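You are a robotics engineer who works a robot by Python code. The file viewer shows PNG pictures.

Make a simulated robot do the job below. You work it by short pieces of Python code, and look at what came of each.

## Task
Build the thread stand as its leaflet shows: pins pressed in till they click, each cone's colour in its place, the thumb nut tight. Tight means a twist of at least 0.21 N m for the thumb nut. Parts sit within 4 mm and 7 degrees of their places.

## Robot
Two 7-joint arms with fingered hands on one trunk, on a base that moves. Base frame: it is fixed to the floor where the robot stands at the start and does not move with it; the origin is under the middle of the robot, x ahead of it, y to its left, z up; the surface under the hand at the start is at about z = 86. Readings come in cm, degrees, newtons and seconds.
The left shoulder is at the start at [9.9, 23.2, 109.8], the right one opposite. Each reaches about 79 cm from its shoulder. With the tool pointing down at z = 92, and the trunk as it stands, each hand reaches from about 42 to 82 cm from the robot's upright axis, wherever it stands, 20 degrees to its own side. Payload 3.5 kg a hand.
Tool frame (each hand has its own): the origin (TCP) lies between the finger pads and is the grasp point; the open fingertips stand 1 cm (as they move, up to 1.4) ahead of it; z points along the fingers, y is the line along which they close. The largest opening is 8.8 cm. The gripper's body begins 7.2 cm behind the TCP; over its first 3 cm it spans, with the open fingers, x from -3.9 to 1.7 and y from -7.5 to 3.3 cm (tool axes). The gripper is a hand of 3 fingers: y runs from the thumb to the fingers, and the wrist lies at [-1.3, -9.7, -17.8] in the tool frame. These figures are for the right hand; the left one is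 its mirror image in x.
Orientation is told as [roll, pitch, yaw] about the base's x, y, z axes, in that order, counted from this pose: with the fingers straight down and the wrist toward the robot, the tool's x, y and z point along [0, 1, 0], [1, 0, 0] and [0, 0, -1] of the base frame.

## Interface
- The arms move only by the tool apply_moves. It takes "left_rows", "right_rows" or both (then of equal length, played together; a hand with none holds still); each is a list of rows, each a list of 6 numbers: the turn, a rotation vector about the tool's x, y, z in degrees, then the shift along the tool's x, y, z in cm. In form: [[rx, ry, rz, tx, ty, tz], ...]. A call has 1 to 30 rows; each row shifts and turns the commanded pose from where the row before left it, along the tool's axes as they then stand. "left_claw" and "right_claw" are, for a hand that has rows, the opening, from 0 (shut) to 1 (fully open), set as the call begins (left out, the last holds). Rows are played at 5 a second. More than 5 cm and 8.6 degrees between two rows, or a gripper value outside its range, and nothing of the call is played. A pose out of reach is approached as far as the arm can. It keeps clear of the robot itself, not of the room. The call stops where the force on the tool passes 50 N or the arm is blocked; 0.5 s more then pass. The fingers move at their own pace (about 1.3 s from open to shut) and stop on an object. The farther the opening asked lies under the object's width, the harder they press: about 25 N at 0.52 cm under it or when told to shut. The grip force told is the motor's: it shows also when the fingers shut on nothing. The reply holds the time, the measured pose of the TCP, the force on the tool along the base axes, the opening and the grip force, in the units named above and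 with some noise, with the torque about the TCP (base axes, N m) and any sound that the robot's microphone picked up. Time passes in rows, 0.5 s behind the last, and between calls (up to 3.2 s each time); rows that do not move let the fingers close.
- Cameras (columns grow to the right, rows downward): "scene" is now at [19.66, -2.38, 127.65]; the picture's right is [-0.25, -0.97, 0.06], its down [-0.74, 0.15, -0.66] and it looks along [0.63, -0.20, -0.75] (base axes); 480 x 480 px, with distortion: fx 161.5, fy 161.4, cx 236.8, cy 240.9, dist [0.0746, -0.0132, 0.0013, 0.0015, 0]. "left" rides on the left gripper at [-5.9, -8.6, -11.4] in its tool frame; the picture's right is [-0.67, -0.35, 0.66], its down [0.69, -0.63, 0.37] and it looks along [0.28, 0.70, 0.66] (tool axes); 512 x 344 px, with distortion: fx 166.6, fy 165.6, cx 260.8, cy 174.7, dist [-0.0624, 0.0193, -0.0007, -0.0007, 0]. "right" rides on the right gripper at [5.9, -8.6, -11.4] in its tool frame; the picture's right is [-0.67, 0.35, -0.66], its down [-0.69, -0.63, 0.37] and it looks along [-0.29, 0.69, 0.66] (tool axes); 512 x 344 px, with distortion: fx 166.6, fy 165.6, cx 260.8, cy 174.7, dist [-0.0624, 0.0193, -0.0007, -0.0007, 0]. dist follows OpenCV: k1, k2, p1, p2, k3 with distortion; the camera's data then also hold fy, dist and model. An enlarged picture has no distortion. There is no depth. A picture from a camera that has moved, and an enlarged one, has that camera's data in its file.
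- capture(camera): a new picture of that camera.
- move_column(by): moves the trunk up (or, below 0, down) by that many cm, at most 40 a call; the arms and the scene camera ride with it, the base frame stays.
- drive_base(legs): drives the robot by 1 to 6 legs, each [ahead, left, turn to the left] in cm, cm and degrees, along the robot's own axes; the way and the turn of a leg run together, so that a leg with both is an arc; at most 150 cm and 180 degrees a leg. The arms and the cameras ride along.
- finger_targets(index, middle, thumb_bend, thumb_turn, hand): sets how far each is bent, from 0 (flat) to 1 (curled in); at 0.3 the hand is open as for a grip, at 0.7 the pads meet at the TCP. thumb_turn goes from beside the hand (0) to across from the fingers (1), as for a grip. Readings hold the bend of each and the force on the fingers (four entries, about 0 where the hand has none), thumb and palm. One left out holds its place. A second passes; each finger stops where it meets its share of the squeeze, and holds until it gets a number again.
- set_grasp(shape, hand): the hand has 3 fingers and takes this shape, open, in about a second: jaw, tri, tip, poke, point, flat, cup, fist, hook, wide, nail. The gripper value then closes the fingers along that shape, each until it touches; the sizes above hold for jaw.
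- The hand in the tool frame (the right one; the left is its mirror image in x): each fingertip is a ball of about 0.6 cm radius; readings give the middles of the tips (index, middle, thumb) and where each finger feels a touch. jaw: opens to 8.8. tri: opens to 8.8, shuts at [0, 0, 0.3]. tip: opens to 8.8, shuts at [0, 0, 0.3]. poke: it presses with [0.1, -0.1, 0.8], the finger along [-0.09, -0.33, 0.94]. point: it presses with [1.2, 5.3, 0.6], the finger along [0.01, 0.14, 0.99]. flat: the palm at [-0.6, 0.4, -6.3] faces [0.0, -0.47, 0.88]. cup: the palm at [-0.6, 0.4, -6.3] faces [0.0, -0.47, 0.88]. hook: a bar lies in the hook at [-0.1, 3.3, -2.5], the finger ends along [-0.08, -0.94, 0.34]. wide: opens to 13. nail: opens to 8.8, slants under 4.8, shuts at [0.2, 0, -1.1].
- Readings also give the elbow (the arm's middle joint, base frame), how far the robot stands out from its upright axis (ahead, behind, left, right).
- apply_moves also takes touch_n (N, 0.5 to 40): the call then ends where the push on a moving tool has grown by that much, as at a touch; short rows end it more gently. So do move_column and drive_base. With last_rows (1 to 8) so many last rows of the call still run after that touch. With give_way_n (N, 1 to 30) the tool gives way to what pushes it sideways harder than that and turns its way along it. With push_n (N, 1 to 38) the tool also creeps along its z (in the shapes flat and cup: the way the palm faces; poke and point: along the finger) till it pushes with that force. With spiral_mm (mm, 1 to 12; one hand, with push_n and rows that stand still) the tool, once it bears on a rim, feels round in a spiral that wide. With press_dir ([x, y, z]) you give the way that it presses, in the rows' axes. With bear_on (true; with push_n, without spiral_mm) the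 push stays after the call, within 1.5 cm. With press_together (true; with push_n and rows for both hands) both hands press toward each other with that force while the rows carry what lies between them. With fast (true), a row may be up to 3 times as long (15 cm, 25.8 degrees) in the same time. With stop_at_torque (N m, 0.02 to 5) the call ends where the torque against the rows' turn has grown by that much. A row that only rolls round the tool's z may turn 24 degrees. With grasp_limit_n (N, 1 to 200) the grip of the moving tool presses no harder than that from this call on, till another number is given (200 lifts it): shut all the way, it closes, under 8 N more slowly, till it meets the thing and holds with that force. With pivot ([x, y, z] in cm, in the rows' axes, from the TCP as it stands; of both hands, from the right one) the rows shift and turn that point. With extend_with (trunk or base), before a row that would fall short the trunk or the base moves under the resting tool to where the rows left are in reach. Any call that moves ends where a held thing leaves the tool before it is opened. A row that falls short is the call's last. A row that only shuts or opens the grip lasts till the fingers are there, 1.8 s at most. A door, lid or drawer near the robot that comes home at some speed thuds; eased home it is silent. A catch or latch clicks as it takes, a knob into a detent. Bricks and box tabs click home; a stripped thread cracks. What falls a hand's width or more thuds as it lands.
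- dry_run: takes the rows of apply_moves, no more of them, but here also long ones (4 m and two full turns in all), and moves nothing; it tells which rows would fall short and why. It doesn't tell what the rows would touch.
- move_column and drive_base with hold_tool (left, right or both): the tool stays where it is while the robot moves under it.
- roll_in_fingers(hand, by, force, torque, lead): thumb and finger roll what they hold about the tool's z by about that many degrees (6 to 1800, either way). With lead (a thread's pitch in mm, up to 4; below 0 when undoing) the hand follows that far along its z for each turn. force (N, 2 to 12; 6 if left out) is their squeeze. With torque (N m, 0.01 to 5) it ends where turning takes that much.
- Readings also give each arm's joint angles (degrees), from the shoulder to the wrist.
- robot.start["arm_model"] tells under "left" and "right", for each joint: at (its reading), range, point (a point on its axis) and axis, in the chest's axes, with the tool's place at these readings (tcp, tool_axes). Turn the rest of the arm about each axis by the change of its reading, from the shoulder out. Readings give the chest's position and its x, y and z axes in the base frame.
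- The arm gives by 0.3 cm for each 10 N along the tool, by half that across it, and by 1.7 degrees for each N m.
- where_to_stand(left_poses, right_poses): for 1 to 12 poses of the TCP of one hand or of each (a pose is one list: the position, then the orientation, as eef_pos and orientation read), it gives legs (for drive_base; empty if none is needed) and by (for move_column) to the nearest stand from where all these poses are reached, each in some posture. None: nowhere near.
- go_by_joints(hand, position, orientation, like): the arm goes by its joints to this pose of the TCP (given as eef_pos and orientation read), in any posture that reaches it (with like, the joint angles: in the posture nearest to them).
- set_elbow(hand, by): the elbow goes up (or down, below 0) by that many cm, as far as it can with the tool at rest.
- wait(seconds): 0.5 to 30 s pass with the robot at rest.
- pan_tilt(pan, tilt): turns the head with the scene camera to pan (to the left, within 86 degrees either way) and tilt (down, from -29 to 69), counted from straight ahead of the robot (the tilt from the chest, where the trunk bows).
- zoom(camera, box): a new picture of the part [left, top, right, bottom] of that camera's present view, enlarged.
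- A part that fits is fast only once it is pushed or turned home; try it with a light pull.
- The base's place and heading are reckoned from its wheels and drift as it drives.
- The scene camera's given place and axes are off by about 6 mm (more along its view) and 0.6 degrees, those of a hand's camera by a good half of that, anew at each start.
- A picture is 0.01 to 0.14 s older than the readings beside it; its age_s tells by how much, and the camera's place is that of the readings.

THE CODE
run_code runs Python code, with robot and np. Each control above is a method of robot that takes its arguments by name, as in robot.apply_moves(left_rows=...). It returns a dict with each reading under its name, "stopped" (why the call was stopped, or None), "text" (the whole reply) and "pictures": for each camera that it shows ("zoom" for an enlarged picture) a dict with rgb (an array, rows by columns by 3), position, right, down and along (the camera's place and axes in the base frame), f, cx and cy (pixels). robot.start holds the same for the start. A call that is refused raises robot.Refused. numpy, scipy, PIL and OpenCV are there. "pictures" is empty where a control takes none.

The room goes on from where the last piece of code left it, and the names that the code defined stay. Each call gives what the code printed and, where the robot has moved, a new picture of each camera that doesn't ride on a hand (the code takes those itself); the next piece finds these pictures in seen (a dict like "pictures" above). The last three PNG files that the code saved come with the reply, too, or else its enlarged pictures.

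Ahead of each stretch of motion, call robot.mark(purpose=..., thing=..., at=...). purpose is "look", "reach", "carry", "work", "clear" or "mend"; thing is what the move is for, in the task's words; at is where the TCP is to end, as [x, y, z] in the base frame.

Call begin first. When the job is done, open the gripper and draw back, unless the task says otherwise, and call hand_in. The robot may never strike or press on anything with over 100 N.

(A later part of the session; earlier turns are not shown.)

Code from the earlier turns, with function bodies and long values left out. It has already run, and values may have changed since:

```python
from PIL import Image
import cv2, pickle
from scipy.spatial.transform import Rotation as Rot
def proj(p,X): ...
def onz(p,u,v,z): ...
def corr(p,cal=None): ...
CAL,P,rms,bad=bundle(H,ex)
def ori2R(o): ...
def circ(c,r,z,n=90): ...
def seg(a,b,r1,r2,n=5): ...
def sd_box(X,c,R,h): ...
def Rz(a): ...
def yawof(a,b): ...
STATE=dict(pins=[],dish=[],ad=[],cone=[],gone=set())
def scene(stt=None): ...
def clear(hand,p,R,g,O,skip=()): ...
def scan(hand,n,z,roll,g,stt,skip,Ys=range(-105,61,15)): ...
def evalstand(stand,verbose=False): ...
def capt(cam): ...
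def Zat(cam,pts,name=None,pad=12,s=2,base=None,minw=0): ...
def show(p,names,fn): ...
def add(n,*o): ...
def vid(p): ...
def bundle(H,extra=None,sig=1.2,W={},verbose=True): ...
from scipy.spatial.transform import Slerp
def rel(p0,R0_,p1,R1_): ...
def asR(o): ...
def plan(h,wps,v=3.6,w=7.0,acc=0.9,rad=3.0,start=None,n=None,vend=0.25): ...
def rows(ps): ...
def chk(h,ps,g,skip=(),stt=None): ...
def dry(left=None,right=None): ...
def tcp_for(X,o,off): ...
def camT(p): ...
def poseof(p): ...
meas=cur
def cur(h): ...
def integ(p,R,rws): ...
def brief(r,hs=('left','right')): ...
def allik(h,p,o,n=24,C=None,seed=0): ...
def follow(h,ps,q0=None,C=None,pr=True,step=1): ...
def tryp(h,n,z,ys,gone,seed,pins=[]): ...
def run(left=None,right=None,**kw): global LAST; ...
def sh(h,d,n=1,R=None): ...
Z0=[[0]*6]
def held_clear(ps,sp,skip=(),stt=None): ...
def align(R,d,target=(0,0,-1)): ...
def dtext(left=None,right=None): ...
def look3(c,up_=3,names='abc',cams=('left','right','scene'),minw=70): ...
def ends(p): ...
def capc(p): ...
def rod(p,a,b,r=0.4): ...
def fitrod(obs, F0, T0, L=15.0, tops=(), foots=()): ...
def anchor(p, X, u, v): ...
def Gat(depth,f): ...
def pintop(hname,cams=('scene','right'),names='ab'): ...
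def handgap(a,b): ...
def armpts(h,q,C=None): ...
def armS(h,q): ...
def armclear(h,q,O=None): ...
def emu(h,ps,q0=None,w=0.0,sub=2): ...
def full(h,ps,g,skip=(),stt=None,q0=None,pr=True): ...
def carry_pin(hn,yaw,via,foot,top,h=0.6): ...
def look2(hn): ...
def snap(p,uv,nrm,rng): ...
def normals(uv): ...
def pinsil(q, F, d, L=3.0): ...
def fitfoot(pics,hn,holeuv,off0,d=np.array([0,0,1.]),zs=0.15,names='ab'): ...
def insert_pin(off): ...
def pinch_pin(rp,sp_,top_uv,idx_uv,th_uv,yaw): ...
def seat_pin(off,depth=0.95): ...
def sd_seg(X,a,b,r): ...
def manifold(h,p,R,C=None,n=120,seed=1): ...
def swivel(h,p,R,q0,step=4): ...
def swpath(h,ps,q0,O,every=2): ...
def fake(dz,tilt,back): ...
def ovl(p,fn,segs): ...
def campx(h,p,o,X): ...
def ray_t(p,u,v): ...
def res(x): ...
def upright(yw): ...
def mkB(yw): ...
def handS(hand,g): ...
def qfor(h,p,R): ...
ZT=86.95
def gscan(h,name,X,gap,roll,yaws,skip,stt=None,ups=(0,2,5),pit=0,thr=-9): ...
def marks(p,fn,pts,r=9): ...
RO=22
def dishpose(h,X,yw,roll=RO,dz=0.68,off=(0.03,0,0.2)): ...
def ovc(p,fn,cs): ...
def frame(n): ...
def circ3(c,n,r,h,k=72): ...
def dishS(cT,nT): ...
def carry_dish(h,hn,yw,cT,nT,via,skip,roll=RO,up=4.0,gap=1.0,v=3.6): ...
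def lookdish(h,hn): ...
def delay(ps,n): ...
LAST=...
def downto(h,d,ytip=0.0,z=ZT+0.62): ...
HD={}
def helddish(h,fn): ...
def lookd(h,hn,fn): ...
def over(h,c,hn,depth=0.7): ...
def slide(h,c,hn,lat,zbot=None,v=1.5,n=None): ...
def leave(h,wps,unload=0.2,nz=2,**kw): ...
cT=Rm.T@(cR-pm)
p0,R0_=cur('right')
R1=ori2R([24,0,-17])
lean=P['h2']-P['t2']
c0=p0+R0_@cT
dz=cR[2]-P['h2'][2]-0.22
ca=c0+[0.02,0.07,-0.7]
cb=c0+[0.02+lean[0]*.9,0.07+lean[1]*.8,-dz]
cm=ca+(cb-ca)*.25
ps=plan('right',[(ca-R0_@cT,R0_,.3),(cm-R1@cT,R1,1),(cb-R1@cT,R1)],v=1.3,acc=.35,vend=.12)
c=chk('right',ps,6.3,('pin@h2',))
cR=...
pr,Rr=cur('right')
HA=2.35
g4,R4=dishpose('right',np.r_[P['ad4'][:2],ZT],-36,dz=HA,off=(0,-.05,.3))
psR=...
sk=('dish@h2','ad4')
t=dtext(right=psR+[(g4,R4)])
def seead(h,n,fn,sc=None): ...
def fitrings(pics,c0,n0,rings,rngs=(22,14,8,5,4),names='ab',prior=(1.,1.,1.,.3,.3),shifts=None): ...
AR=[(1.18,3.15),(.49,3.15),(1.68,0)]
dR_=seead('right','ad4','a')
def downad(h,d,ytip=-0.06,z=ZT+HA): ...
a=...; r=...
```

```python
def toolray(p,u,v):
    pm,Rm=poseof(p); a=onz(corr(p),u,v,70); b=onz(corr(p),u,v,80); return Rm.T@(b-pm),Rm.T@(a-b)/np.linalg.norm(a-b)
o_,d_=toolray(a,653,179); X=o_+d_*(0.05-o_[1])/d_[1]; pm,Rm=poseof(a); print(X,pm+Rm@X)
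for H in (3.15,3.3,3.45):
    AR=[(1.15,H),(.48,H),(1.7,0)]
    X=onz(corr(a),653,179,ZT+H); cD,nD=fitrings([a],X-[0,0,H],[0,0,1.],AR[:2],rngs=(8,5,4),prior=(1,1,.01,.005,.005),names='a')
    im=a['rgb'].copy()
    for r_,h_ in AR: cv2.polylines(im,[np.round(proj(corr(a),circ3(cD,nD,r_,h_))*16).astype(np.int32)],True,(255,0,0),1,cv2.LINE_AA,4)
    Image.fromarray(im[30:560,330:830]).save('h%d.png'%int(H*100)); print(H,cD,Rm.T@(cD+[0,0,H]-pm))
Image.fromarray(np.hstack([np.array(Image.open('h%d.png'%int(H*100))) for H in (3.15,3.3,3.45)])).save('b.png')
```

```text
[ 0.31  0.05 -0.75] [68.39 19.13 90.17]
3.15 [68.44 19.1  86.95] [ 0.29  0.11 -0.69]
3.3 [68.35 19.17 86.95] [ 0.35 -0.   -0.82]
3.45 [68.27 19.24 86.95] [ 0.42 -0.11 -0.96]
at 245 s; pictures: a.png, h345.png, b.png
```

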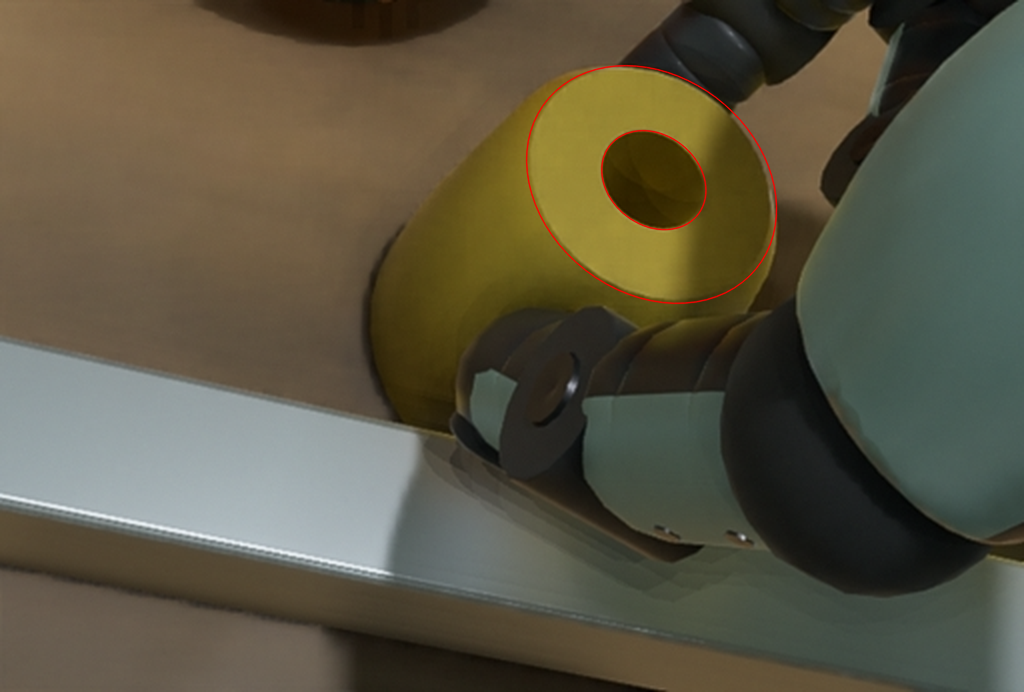

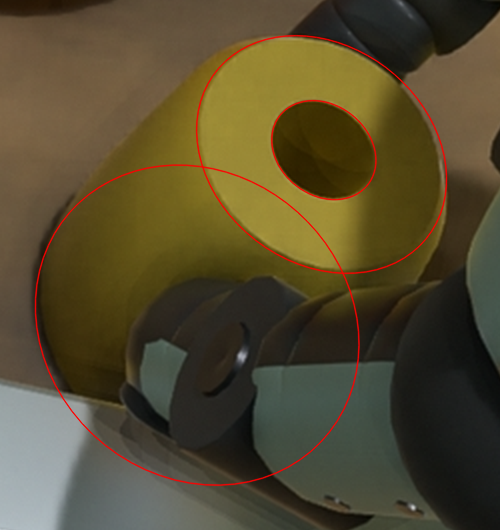

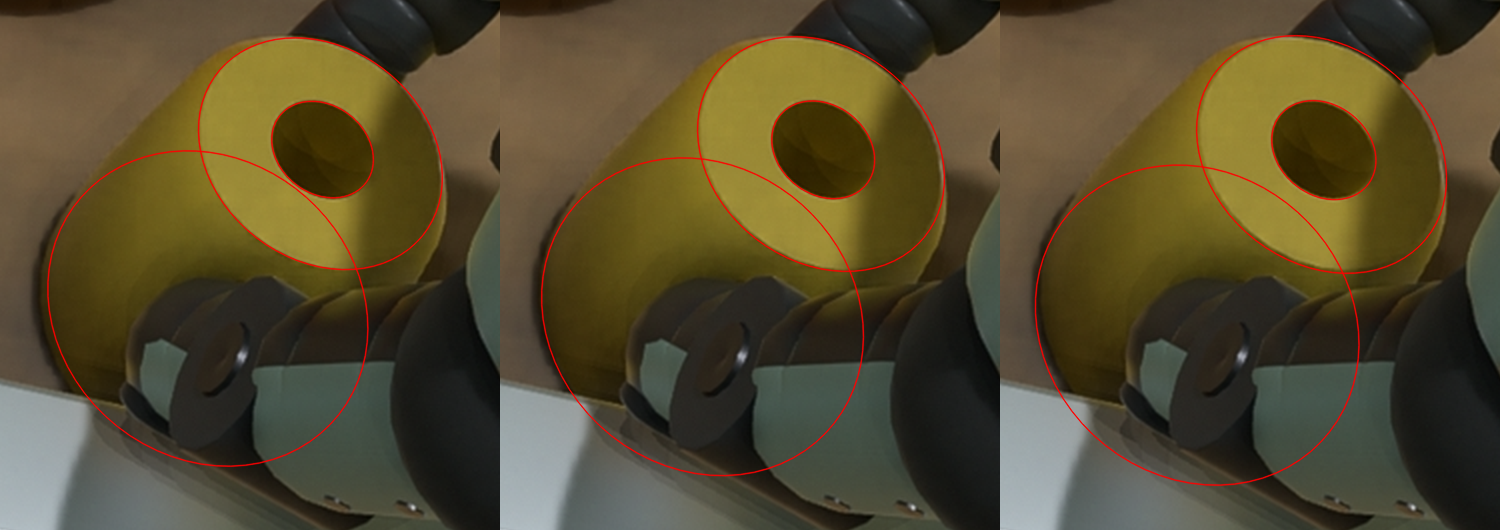

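```python
AH=3.25; AR=[(1.14,AH),(.48,AH),(1.7,0)]
nT=Rm.T@np.array([0,0,1.]); HD['right']=(np.array([0.32,0.05,-0.76])-nT*AH,nT); STATE['gone'].add('ad4')
def adS(cT,nT): return np.array(seg(cT+nT*1.2,cT+nT*2.2,1.3,1.2,2)+[list(x)+[.4] for x in circ3(cT,nT,1.3,.4,10)])
def carry_ad(h,hn,yw,via,roll=RO,up=5.0,gap=0.7,v=4.0,rad=2.5,pre=(0,0)):
    cT,nT=HD[h]; s=1 if h=='right' else -1; R=ori2R([roll*s,0,yw]); hov=tcp_for(P['t'+hn[1]]+[0,0,gap],R,cT); p0,R0_=cur(h)
    ps=plan(h,[(p0+[pre[0],pre[1],up],R0_,rad)]+[(np.array(x,float),R if k==len(via)-1 else Slerp([0,1],Rot.from_matrix([R0_,R]))(.5).as_matrix(),8) for k,x in enumerate(via)]+[(hov+[0,0,1.8],R,1.6),(hov,R)],v=v,acc=.8)
    bot=tcp_for(P[hn]+[0,0,.25],R,cT)
    a=full(h,ps,2.7); hc=held_clear(ps,adS(cT,nT),skip=('tray',)); print([x[0] for x in hc])
    pd=[(hov+(bot-hov)*t,R) for t in np.linspace(0,1,8)]; print('down',[clear(h,p,R_,2.7,scene(),('dish@'+hn,))[0] for p,R_ in pd],'open',clear(h,bot,R,4.2,scene()))
    t=robot.dry_run(**{h+'_rows':rows(ps+[(bot,R)])})['text'][:200].split('\n')[0]; print(t)
    return ps,bot,('every row' in t and a['hand']>0.1 and a['arm']>1.5 and min(x[0] for x in hc[3:-1])>0.5)
def looka(h,hn,fn,fs=None,rings=None,H=None,tilt=.08):
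    cT,nT=HD[h]; pm,Rm=meas(h); c=pm+Rm@cT; n=Rm@nT; rings=rings or AR; H=H or AH
    a=Zat(h,list(circ(c,2.0,c[2],8))+[c+[0,0,H+1],P[hn]],fn+'.png',pad=6)
    # fit about the top face, which the pinch fixes
    rg=[(r_,h_-H) for r_,h_ in rings]; ct,nD=fitrings([a],c+n*H,n,rg,rngs=(14,9,6,5,4),prior=(1,1,.03,tilt,tilt),names=fn); cD=ct-nD*H
    pics=[(a,fn)]
    if fs: pics.append((Zat('scene',[c+[0,0,H+1],c-[0,0,5]]+list(circ(c,2.0,c[2],8)),fs+'.png',pad=6),fs))
    for p,f in pics:
        im=p['rgb'].copy()
        for r_,h_ in rings: cv2.polylines(im,[np.round(proj(corr(p),circ3(cD,nD,r_,h_))*16).astype(np.int32)],True,(255,0,0),1,cv2.LINE_AA,4)
        for cc in (circ(P[hn],.48,P[hn][2]+.25),circ(P['t'+hn[1]],.15,P['t'+hn[1]][2]),np.linspace(P[hn],P['t'+hn[1]],4)): cv2.polylines(im,[np.round(proj(corr(p),cc)*16).astype(np.int32)],False,(0,255,0),1,cv2.LINE_AA,4)
        Image.fromarray(im).save(f+'.png')
    pm,Rm=poseof(a); print(h,'bottom',cD,nD,'minus top',cD-P['t'+hn[1]],'top in tool',Rm.T@(ct-pm)); return a,cD,nD
psR,bot,ok=carry_ad('right','h4',-32,[[58,0,107.5]],up=7)
if ok:
    robot.mark(purpose='carry',thing='adaptor',at=list(bot)); r=run(right=psR); ra,cR,nR=looka('right','h4','a','b')
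```

```text
right rows 23 hand ((0.4, 'mast', 24), 0) arm ((9.0, 'bar'), 0) joint margin (9, 4, 16) ikerr 0.0 end q [ 106  113  -89  129 -112   58 -124]
[0.2, 0.2, 1.6, 2.4, 3.0, 4.2, 6.3, 7.8, 10.0, 13.0, 13.2, 9.9, 6.9, 4.5, 3.8, 3.3, 3.0, 3.5, 2.3, 2.5, 2.3, 1.9, 0.9, 0.2]
down [2.3, 1.0, 0.8, 0.5, 0.6, 0.6, 0.6, 0.7] open (0.7, 'pin@h4', 14)
every row is in reach
R [ 48.66 -34.25 104.8 ] [ 22.    0.1 -32. ] F [-0.2, 0.8, 0.0] M [0.0, 0.02, -0.01] gap 2.48 gf 7.1 ff [5.6, 0.1, 5.7, 0.1] q [ 102  112  -84  129 -112   58 -124]
   tips [[-0.04, 1.66, 0.36], [-0.68, -0.18, -4.88], [0.02, -1.72, 0.23]] touch [[-0.07, 1.47, 0.3], None, [0.0, -1.35, 0.33]]
   t 250.8 chest z 111.74 stopped: None ['stops so far: 1']
   cam pose [ 48.77 -34.25 104.78] [ 21.91   0.13 -31.98] minus cmd [ 0.14 -0.23 -0.  ] [-0.01  0.16  0.02]
right bottom [ 48.75 -34.23 102.36] [ 0.01 -0.01  1.  ] minus top [ 0.07 -0.2   0.7 ] top in tool [ 0.32  0.03 -0.76]
at 251 s; pictures: scene, a.png, b.png
```

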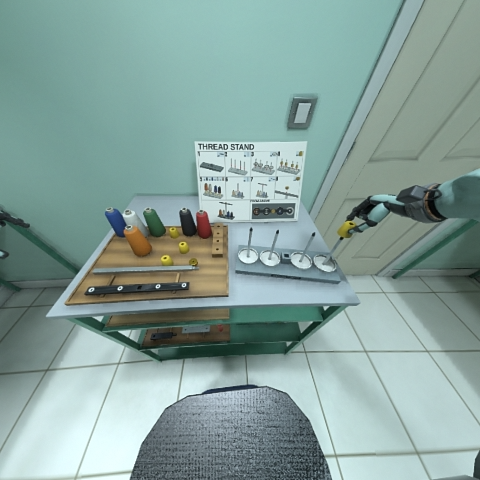

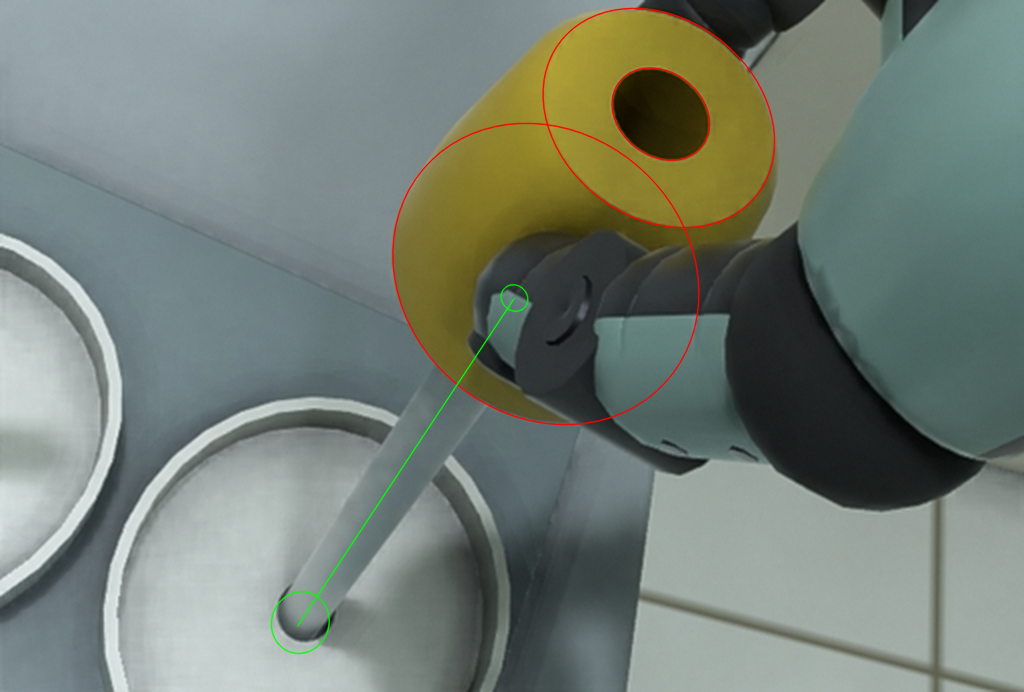

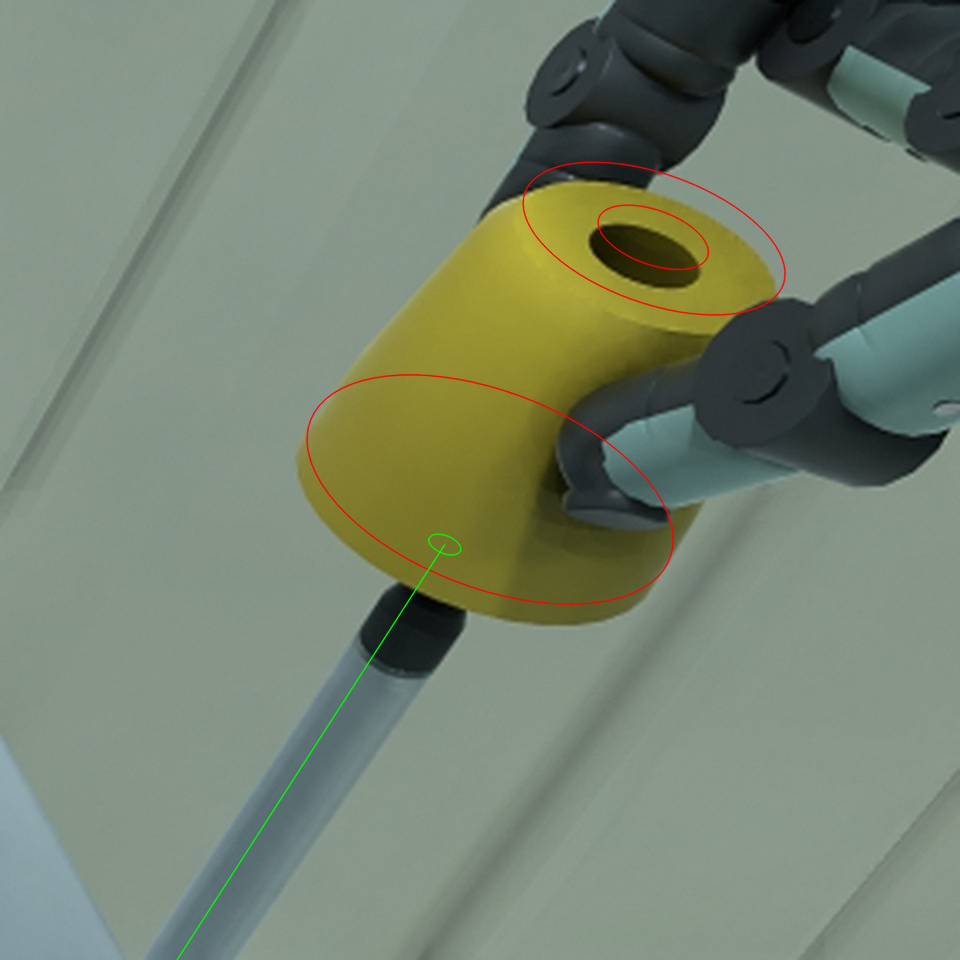

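```python
def overa(h,d,depth=1.6):
    return sh(h,[-d[0],-d[1],-(d[2]-0.35)],1)+sh(h,[0,0,-0.9],3)+sh(h,[0,0,-(depth-0.55)],3)
r=run(right=overa('right',[0.04,-0.13,0.65]),touch_n=2.5)
ra,cR,nR=looka('right','h4','a','b')
```

```text
R [ 48.52 -34.03 102.41] [ 22.    0.1 -32. ] F [0.8, 0.2, -0.2] M [-0.03, 0.03, -0.02] gap 2.51 gf 7.2 ff [5.3, 0.0, 5.5, 0.0] q [  99  112  -86  131 -115   54 -120]
   tips [[0.13, 1.68, 0.32], [-0.68, -0.18, -4.88], [-0.13, -1.79, 0.18]] touch [[0.07, 1.29, 0.3], None, [-0.07, -1.38, 0.33]]
   t 252.6 chest z 111.74 stopped: None ['stops so far: 1']
   cam pose [ 48.73 -33.96 102.42] [ 21.96   0.3  -31.91] minus cmd [ 0.14 -0.07 -0.12] [0.12 0.28 0.09]
right bottom [ 48.69 -33.95  99.99] [-0.  0.  1.] minus top [ 0.01  0.08 -1.67] top in tool [ 0.3  -0.06 -0.77]
at 253 s; pictures: scene, a.png, b.png
```

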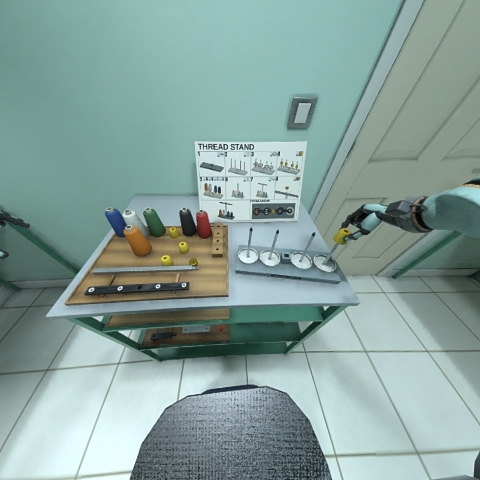

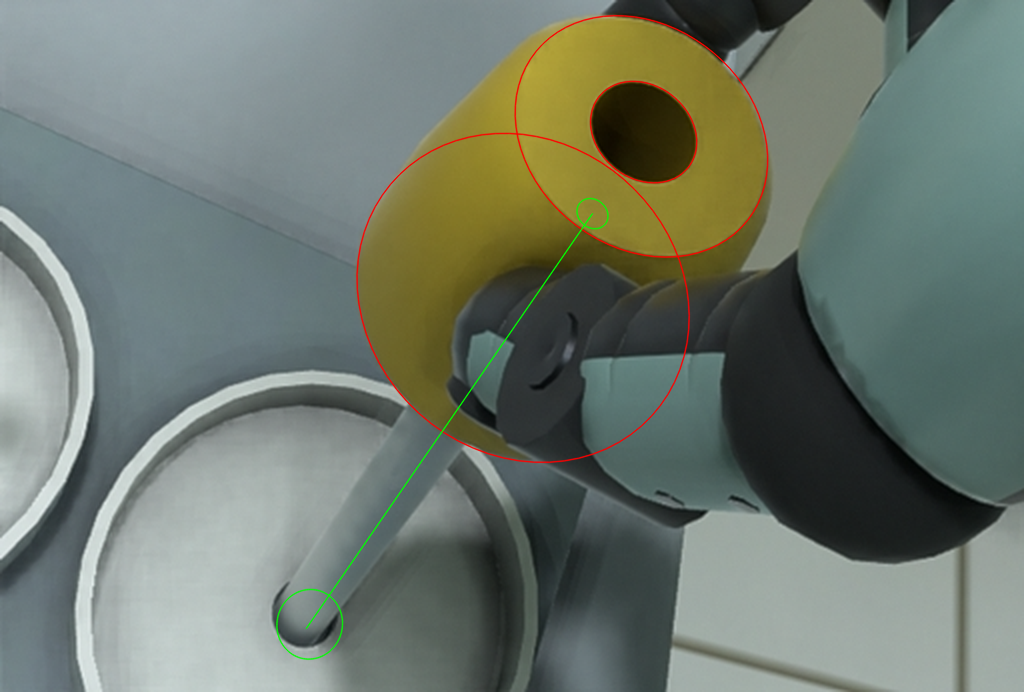

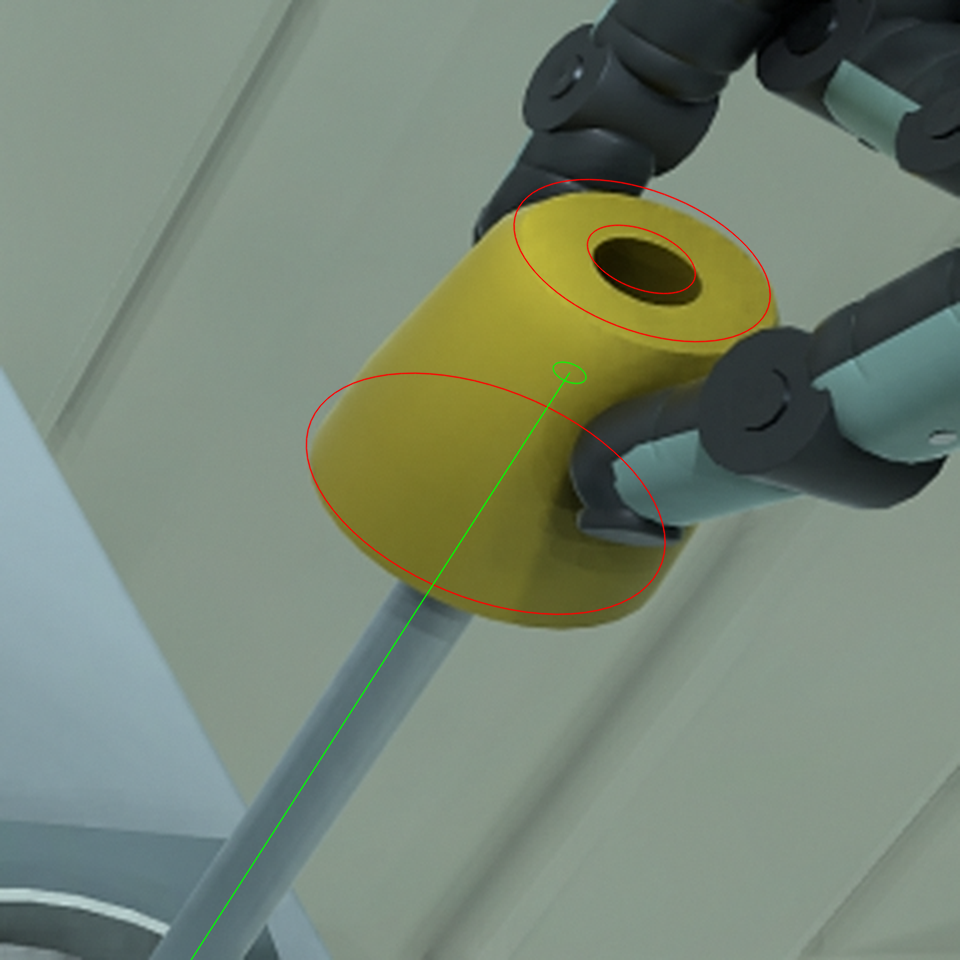

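```python
psR=slide('right',cR,'h4',[0,-0.02],zbot=P['h4'][2]+0.3)
g3,R3=dishpose('left',np.r_[P['ad3'][:2],ZT],-12,dz=HA,off=(0,-.05,.3))
psL=plan('left',[(g3+[0,3,13],R3,7),(g3+[0,0,3],R3)],v=3.6,acc=.8)
a=full('left',psL+[(g3,R3)],4.0,skip=('ad3',)); t=dtext(left=psL,right=psR); print(t,len(psL),len(psR))
if 'every row' in t and a['hand']>.2:
    robot.mark(purpose='carry',thing='adaptor',at=list(psR[-1][0]))
    r=run(left=psL,right=psR,left_claw=0.46)
    dL_=seead('left','ad3','a')
    sa=Zat('scene',[P['h4']+[0,0,6]]+list(circ(P['h4'],3.5,88.3,8)),'b.png',pad=6)
```

```text
left rows 14 hand ((0.5, 'mast', 24), 14) arm ((8.5, 'orange'), 14) joint margin (18, 4, 8) ikerr 0.0 end q [ 90  80 -93 124  58 -47 112]
every row is in reach 14 12
L [66.34 13.26 92.88] [-22.2  -0.4 -12.1] F [-0.2, 0.5, 0.1] M [0.02, -0.01, -0.01] gap 4.09 gf 0.0 ff [0.0, 0.0, 0.0, 0.0] q [ 93  82 -91 125  65 -49 108]
   tips [[-0.02, 2.58, 0.37], [0.67, -0.3, -3.91], [-0.04, -2.7, 0.19]] touch None
R [ 48.41 -34.37  91.28] [ 21.8   0.1 -31.9] F [1.0, -0.9, 5.6] M [0.02, -0.05, -0.02] gap 2.52 gf 7.2 ff [6.8, 0.1, 6.4, 0.0] q [  83  105  -93  131 -143   39  -94]
   tips [[0.13, 1.68, 0.32], [-0.68, -0.18, -4.88], [0.09, -1.82, 0.16]] touch [[0.07, 1.41, 0.31], None, [-0.06, -1.28, 0.28]]
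   t 256.1 chest z 112.01 stopped: None ['stops so far: 1']
   cam pose [66.43 13.26 92.76] [-22.04  -0.16 -12.03] minus cmd [-0.06 -0.06  0.19] [-0.07 -0.15 -0.03]
   cam pose [ 48.42 -34.23  91.18] [ 21.92   0.17 -31.96] minus cmd [-0.05 -0.11  0.09] [0.02 0.19 0.04]
ad3 [-0.02 -0.01 -0.  ] [-0. -0.  1.]
at 256 s; pictures: scene, a.png, b.png
```

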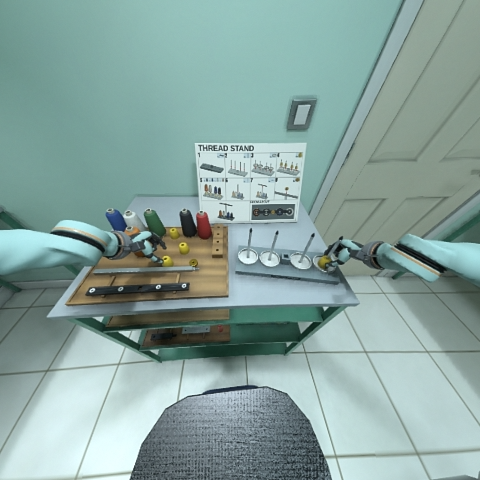

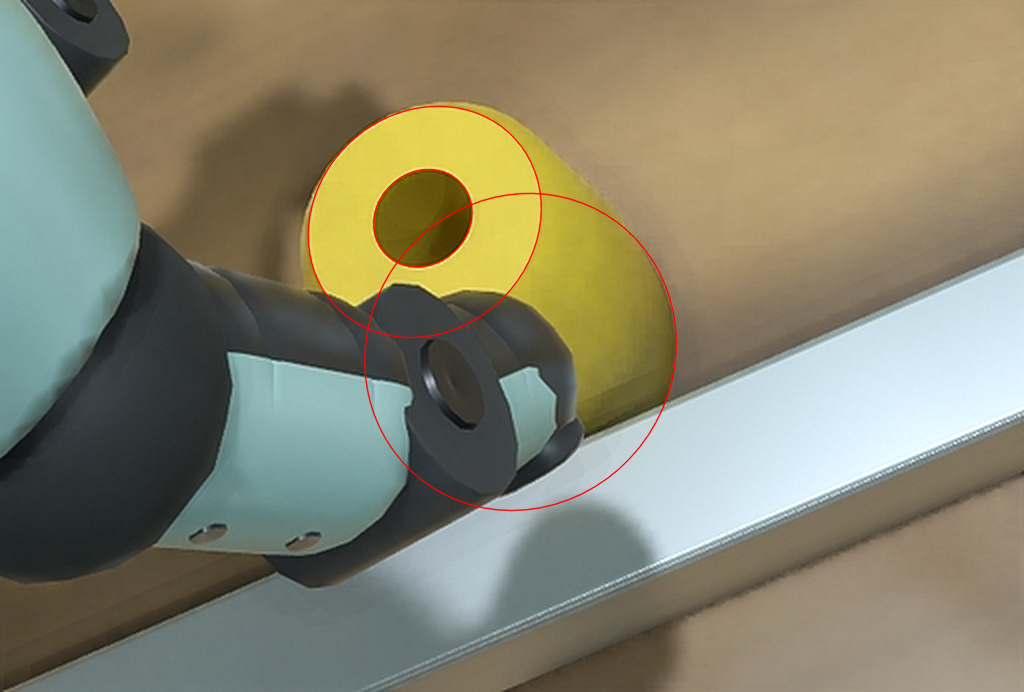

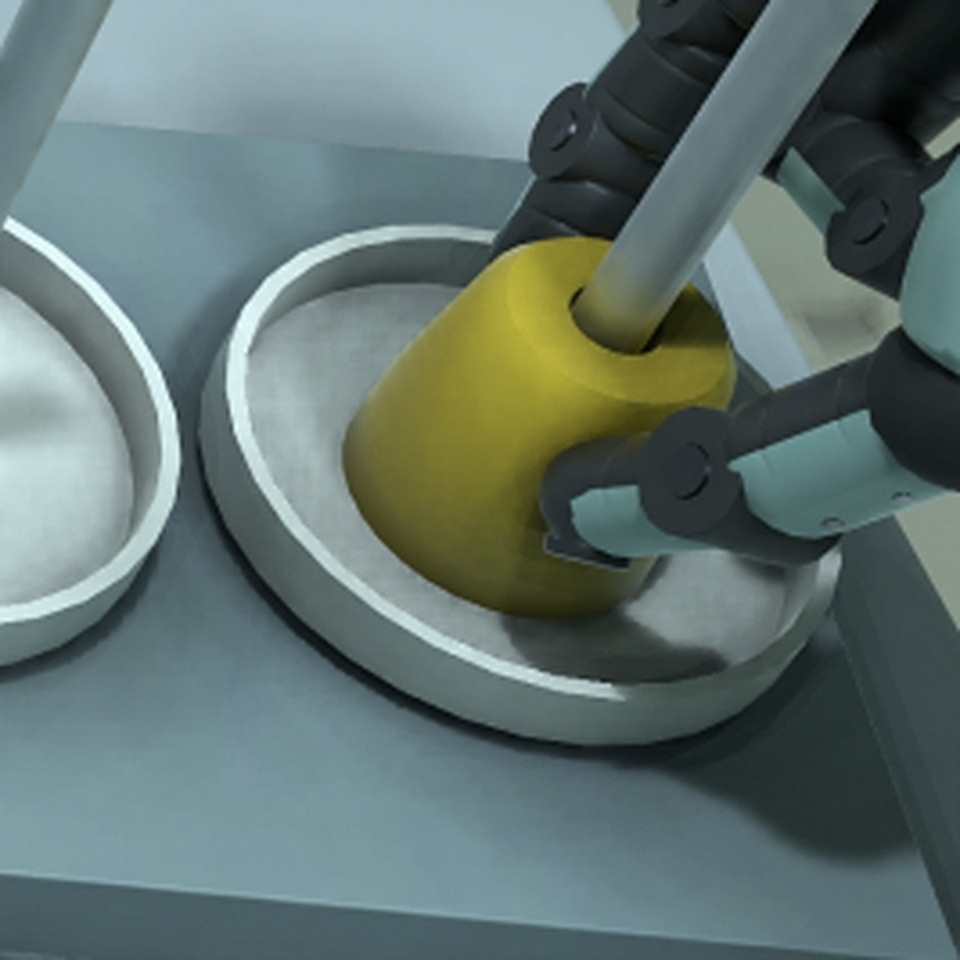

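```python
STATE['ad']=['h4']
pr,Rr=cur('right'); WR=([50,-50,106],[22,0,-35])
psR=leave('right',[(pr+[0,0,14.5],Rr,3.0),WR],v=3.6,acc=1.0,unload=.2)
psL=downad('left',dL_)
a=full('right',psR,4.0,skip=('ad@h4','dish@h4')); t=dtext(left=psL,right=psR); print(t,len(psR))
def heldad(h,fn):
    pm,Rm=meas(h); c=pm+Rm@[0,-.05,.3]+[0,0,AH-HA]; a=Zat(h,list(circ(c-[0,0,AH],2.2,c[2]-AH,8))+[c+[0,0,1.2]],fn+'.png',pad=12)
    pm,Rm=poseof(a); tips=LAST[h+'_fingertips']; ym=(tips[0][1]+tips[2][1])/2
    rg=[(r_,h_-AH) for r_,h_ in AR]; c[2]=ZT+AH
    ct,nD=fitrings([a],c,[0,0,1.],rg[:2],rngs=(30,20,10,6,4),prior=(1,1,.01,.005,.005),names=fn)
    u=proj(corr(a),ct); o_,d_=toolray(a,*u); X=o_+d_*(ym-o_[1])/d_[1]; Xz=Rm.T@(ct-pm); print('top in tool by height',Xz,'by pinch',X)
    ct,nD=fitrings([a],pm+Rm@((X+Xz)/2),[0,0,1.],rg,rngs=(10,6,4),prior=(1,1,.01,.05,.05),names=fn)
    HD[h]=(Rm.T@(ct-nD*AH-pm),Rm.T@nD); print(h,ct,nD,HD[h]); return a
if 'every row' in t:
    robot.mark(purpose='reach',thing='adaptor',at=list(psL[-1][0]))
    r=run(left=psL,right=psR,right_claw=0.46)
    r=run(left=Z0,left_claw=0.15,grasp_limit_n=7)
    a=heldad('left','a'); STATE['gone'].add('ad3')
    psL,bot,ok=carry_ad('left','h3',-32,[[58,-3,107.5]],up=6)
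```

```text
right rows 15 hand ((0.6, 'pin@h4', 14), 0) arm ((5.0, 'pin@h4'), 0) joint margin (12, 4, 4) ikerr 0.0 end q [  97  111  -86   98  -88   54 -160]
every row is in reach 16
L [66.68 13.28 89.82] [-22.   -0.2 -12.1] F [0.2, -0.8, 1.2] M [0.0, 0.03, -0.02] gap 4.09 gf 0.1 ff [0.0, 0.0, 0.1, 0.1] q [ 88  80 -91 124  59 -48 111]
   tips [[-0.02, 2.58, 0.37], [0.67, -0.3, -3.91], [-0.04, -2.7, 0.19]] touch None
R [ 50.09 -50.01 105.91] [ 21.9  -0.1 -35. ] F [-0.3, -0.3, -1.2] M [0.03, 0.0, 0.01] gap 3.96 gf 0.1 ff [0.0, 0.1, 0.1, 0.0] q [  95  111  -84   98  -88   54 -159]
   tips [[-0.03, 2.56, 0.23], [-0.71, -0.23, -4.02], [-0.01, -2.74, 0.16]] touch None
   t 260.3 chest z 111.69 stopped: None ['stops so far: 1']
   cam pose [66.63 13.35 89.71] [-22.08  -0.17 -12.07] minus cmd [ 0.08 -0.01  0.13] [-0.12 -0.15 -0.07]
   cam pose [ 50.24 -50.05 105.92] [ 21.98   0.06 -35.1 ] minus cmd [ 0.24 -0.05 -0.08] [ 0.02  0.06 -0.1 ]
L [66.68 13.28 89.81] [-22.   -0.2 -12.1] F [-0.15, -0.11, 0.09] M [-0.01, 0.01, 0.0] gap 2.4 gf 7.3 ff [5.2, 0.0, 5.2, 0.0] q [ 88  80 -91 124  59 -48 111]
   tips [[0.0, 1.59, 0.28], [0.69, -0.32, -4.27], [0.04, -1.79, 0.22]] touch [[-0.11, 1.2, 0.5], None, [0.07, -1.35, 0.25]]
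   t 261.4 chest z 111.69 stopped: None ['stops so far: 1']
   cam pose [66.63 13.34 89.7 ] [-22.08  -0.17 -12.07] minus cmd [ 0.08 -0.02  0.12] [-0.11 -0.15 -0.07]
top in tool by height [-0.31 -0.24 -0.42] by pinch [-0.21 -0.1  -0.24]
left [66.44 13.26 90.1 ] [-0.01  0.    1.  ] (array([ 0.95, -0.16,  2.68]), array([-0.37, -0.  , -0.93]))
left rows 20 hand ((0.4, 'mast', 24), 0) arm ((8.3, 'orange'), 0) joint margin (18, 4, 4) ikerr 0.0 end q [124  14 -84  75  97 -63 106]
[0.0, 0.0, 1.1, 3.2, 5.0, 6.0, 7.5, 9.7, 11.7, 10.9, 7.9, 5.2, 3.3, 3.3, 2.4, 2.8, 3.3, 2.2, 1.8, 0.9, 0.2]
down [2.6, 1.0, 0.7, 0.7, 0.7, 0.7, 0.8, 0.8] open (0.8, 'pin@h3', 14)
every row is in reach
at 261 s; pictures: scene, a.png
```

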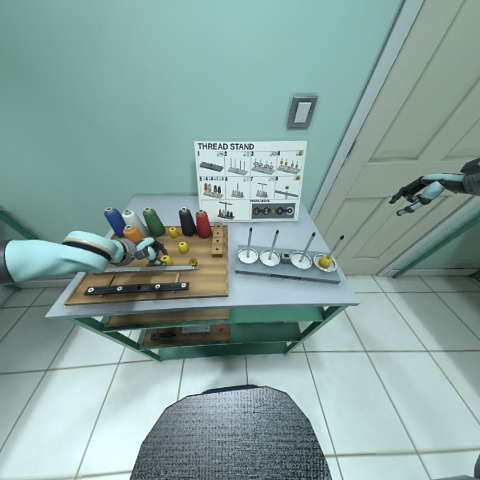

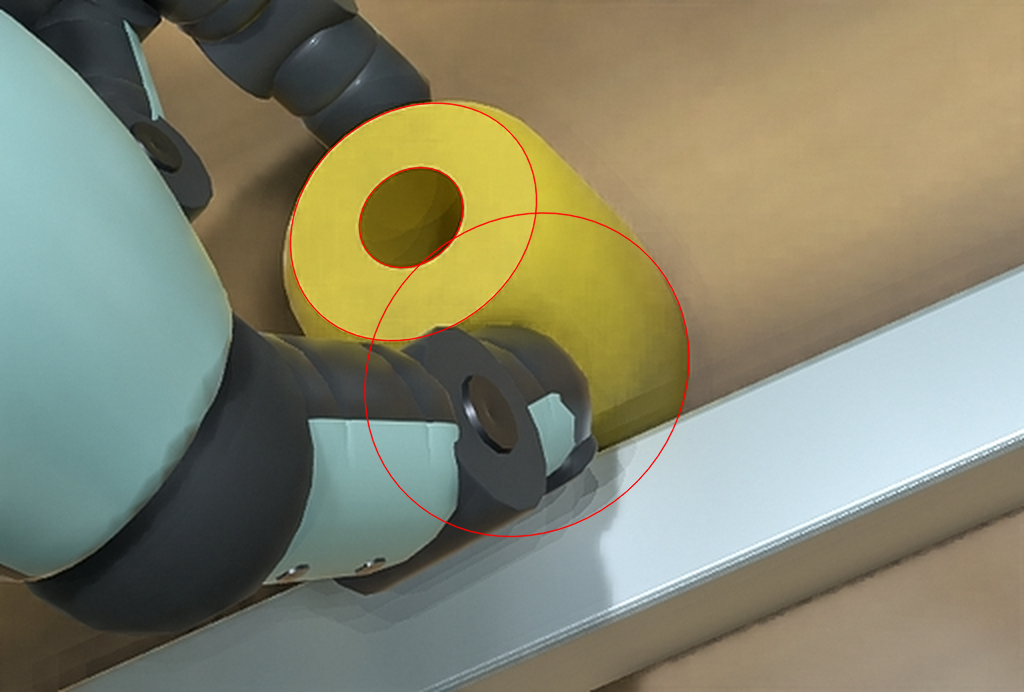

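```python
psL,bot,ok=carry_ad('left','h3',-32,[[58,-3,107.5]],up=6,pre=(0.4,-0.1))
if ok:
    robot.mark(purpose='carry',thing='adaptor',at=list(bot)); r=run(left=psL); la,cL,nL=looka('left','h3','a','b')
```

```text
left rows 20 hand ((0.4, 'mast', 24), 0) arm ((8.3, 'orange'), 0) joint margin (19, 4, 3) ikerr 0.0 end q [124  14 -84  75  97 -63 106]
[0.0, 0.1, 1.1, 3.3, 5.0, 5.8, 7.3, 9.6, 11.6, 10.9, 8.0, 5.2, 3.3, 3.3, 2.4, 2.8, 3.3, 2.2, 1.8, 0.9, 0.2]
down [2.6, 1.0, 0.7, 0.7, 0.7, 0.7, 0.8, 0.8] open (0.8, 'pin@h3', 14)
every row is in reach
L [ 51.98 -27.89 105.49] [-22.1  -0.2 -31.8] F [-0.2, 0.7, -0.5] M [-0.03, -0.03, -0.03] gap 2.31 gf 6.7 ff [5.3, 0.1, 5.2, 0.0] q [124  14 -84  76  97 -63 106]
   tips [[0.0, 1.59, 0.28], [0.65, -0.21, -4.96], [-0.17, -1.79, 0.24]] touch [[-0.11, 1.27, 0.33], None, [-0.01, -1.45, 0.36]]
   t 266.5 chest z 111.72 stopped: None ['stops so far: 1']
   cam pose [ 51.99 -27.8  105.33] [-22.06  -0.26 -31.92] minus cmd [ 0.03 -0.08  0.12] [-0.18 -0.19  0.08]
left bottom [ 51.71 -27.85 102.48] [ 0.01 -0.    1.  ] minus top [-0.05 -0.11  0.82] top in tool [-0.31 -0.17 -0.31]
at 267 s; pictures: scene, a.png, b.png
```

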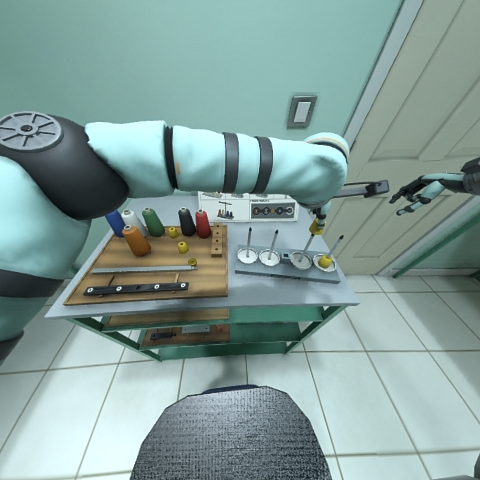

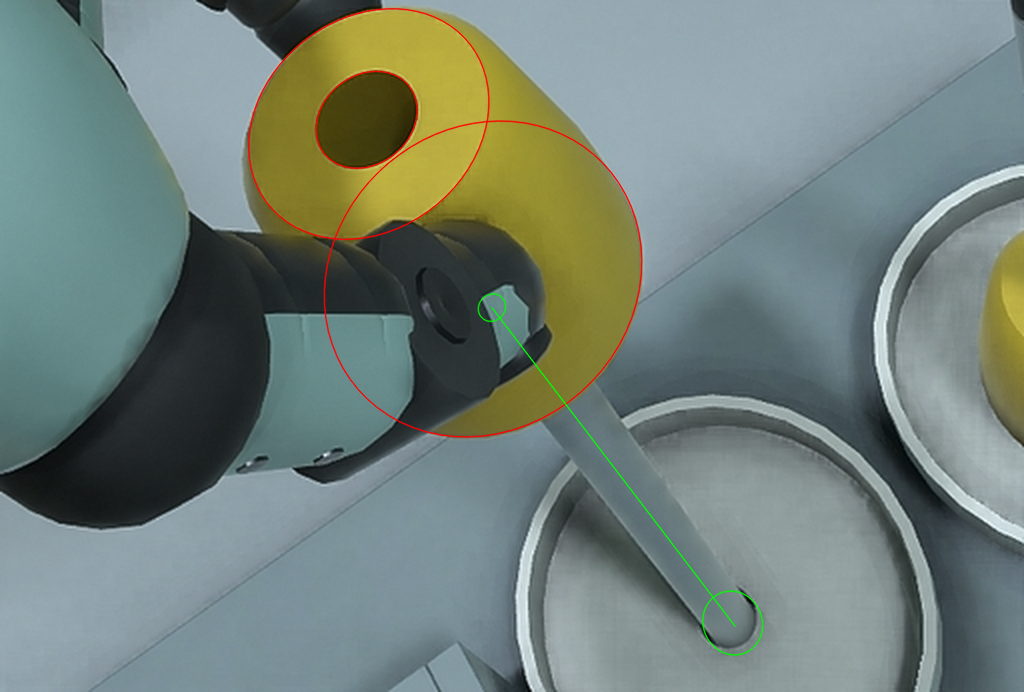

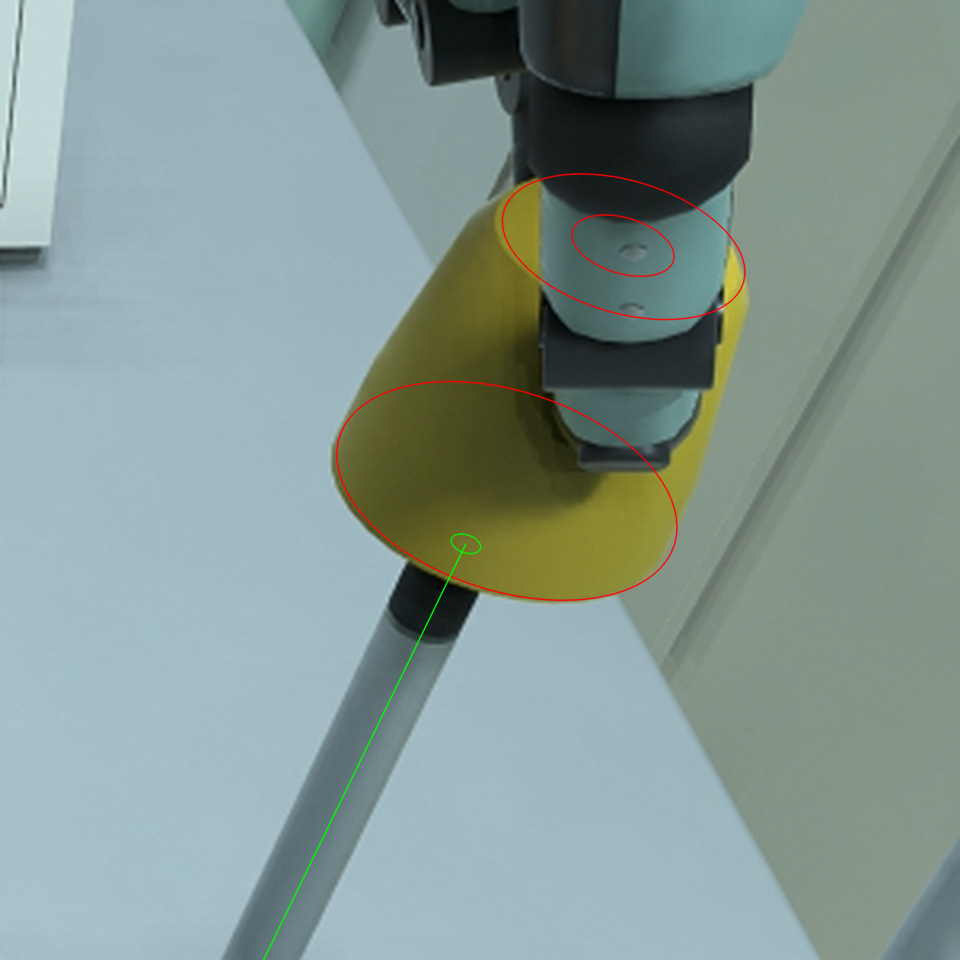

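```python
def thread_ad(h,hn,d,zb=0.36):
    r=run(**{h:overa(h,d)},touch_n=2.5)
    a,c,n=looka(h,hn,'a')
    e=c-P['t'+hn[1]]
    if r['stopped'] or e[2]>-1.2 or n[2]<0.99: print('NOT IN'); return False
    r=run(**{h:slide(h,c,hn,[0,0],zbot=P[hn][2]+zb)}); return not r['stopped']
ok=thread_ad('left','h3',[-0.04,-0.08,0.8])
la=Zat('left',[P['h3']+[0,0,6]]+list(circ(P['h3'],3.5,88.3,8)),'b.png',pad=6)
```

```text
L [ 52.1  -27.61 103.06] [-22.   -0.2 -31.9] F [0.5, 0.1, -0.9] M [-0.02, 0.02, -0.01] gap 2.31 gf 7.1 ff [5.2, 0.0, 5.3, 0.1] q [122  14 -86  77  93 -62 108]
   tips [[0.0, 1.59, 0.28], [0.65, -0.21, -4.96], [-0.17, -1.79, 0.24]] touch [[-0.12, 1.33, 0.43], None, [0.0, -1.38, 0.34]]
   t 268.3 chest z 111.71 stopped: None ['stops so far: 1']
   cam pose [ 52.14 -27.63 103.  ] [-22.07  -0.15 -31.8 ] minus cmd [0.14 0.01 0.2 ] [-0.14 -0.09  0.2 ]
left bottom [ 51.84 -27.67 100.16] [ 0.02 -0.    1.  ] minus top [ 0.08  0.07 -1.5 ] top in tool [-0.31 -0.17 -0.31]
L [ 52.05 -27.74  91.7 ] [-22.1  -0.4 -32.1] F [-0.7, 0.4, 4.9] M [-0.01, 0.03, -0.03] gap 2.24 gf 6.4 ff [6.2, 0.0, 6.5, 0.1] q [112   8 -94  77  76 -53 116]
   tips [[0.0, 1.59, 0.28], [0.65, -0.21, -4.96], [-0.17, -1.79, 0.24]] touch [[-0.11, 1.29, 0.45], None, [0.05, -1.46, 0.31]]
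   t 270.7 chest z 111.78 stopped: None ['stops so far: 1']
   cam pose [ 52.   -27.7   91.62] [-22.09  -0.31 -31.8 ] minus cmd [ 0.08 -0.02  0.36] [-0.24 -0.21  0.2 ]
at 271 s; pictures: scene, a.png, b.png
```

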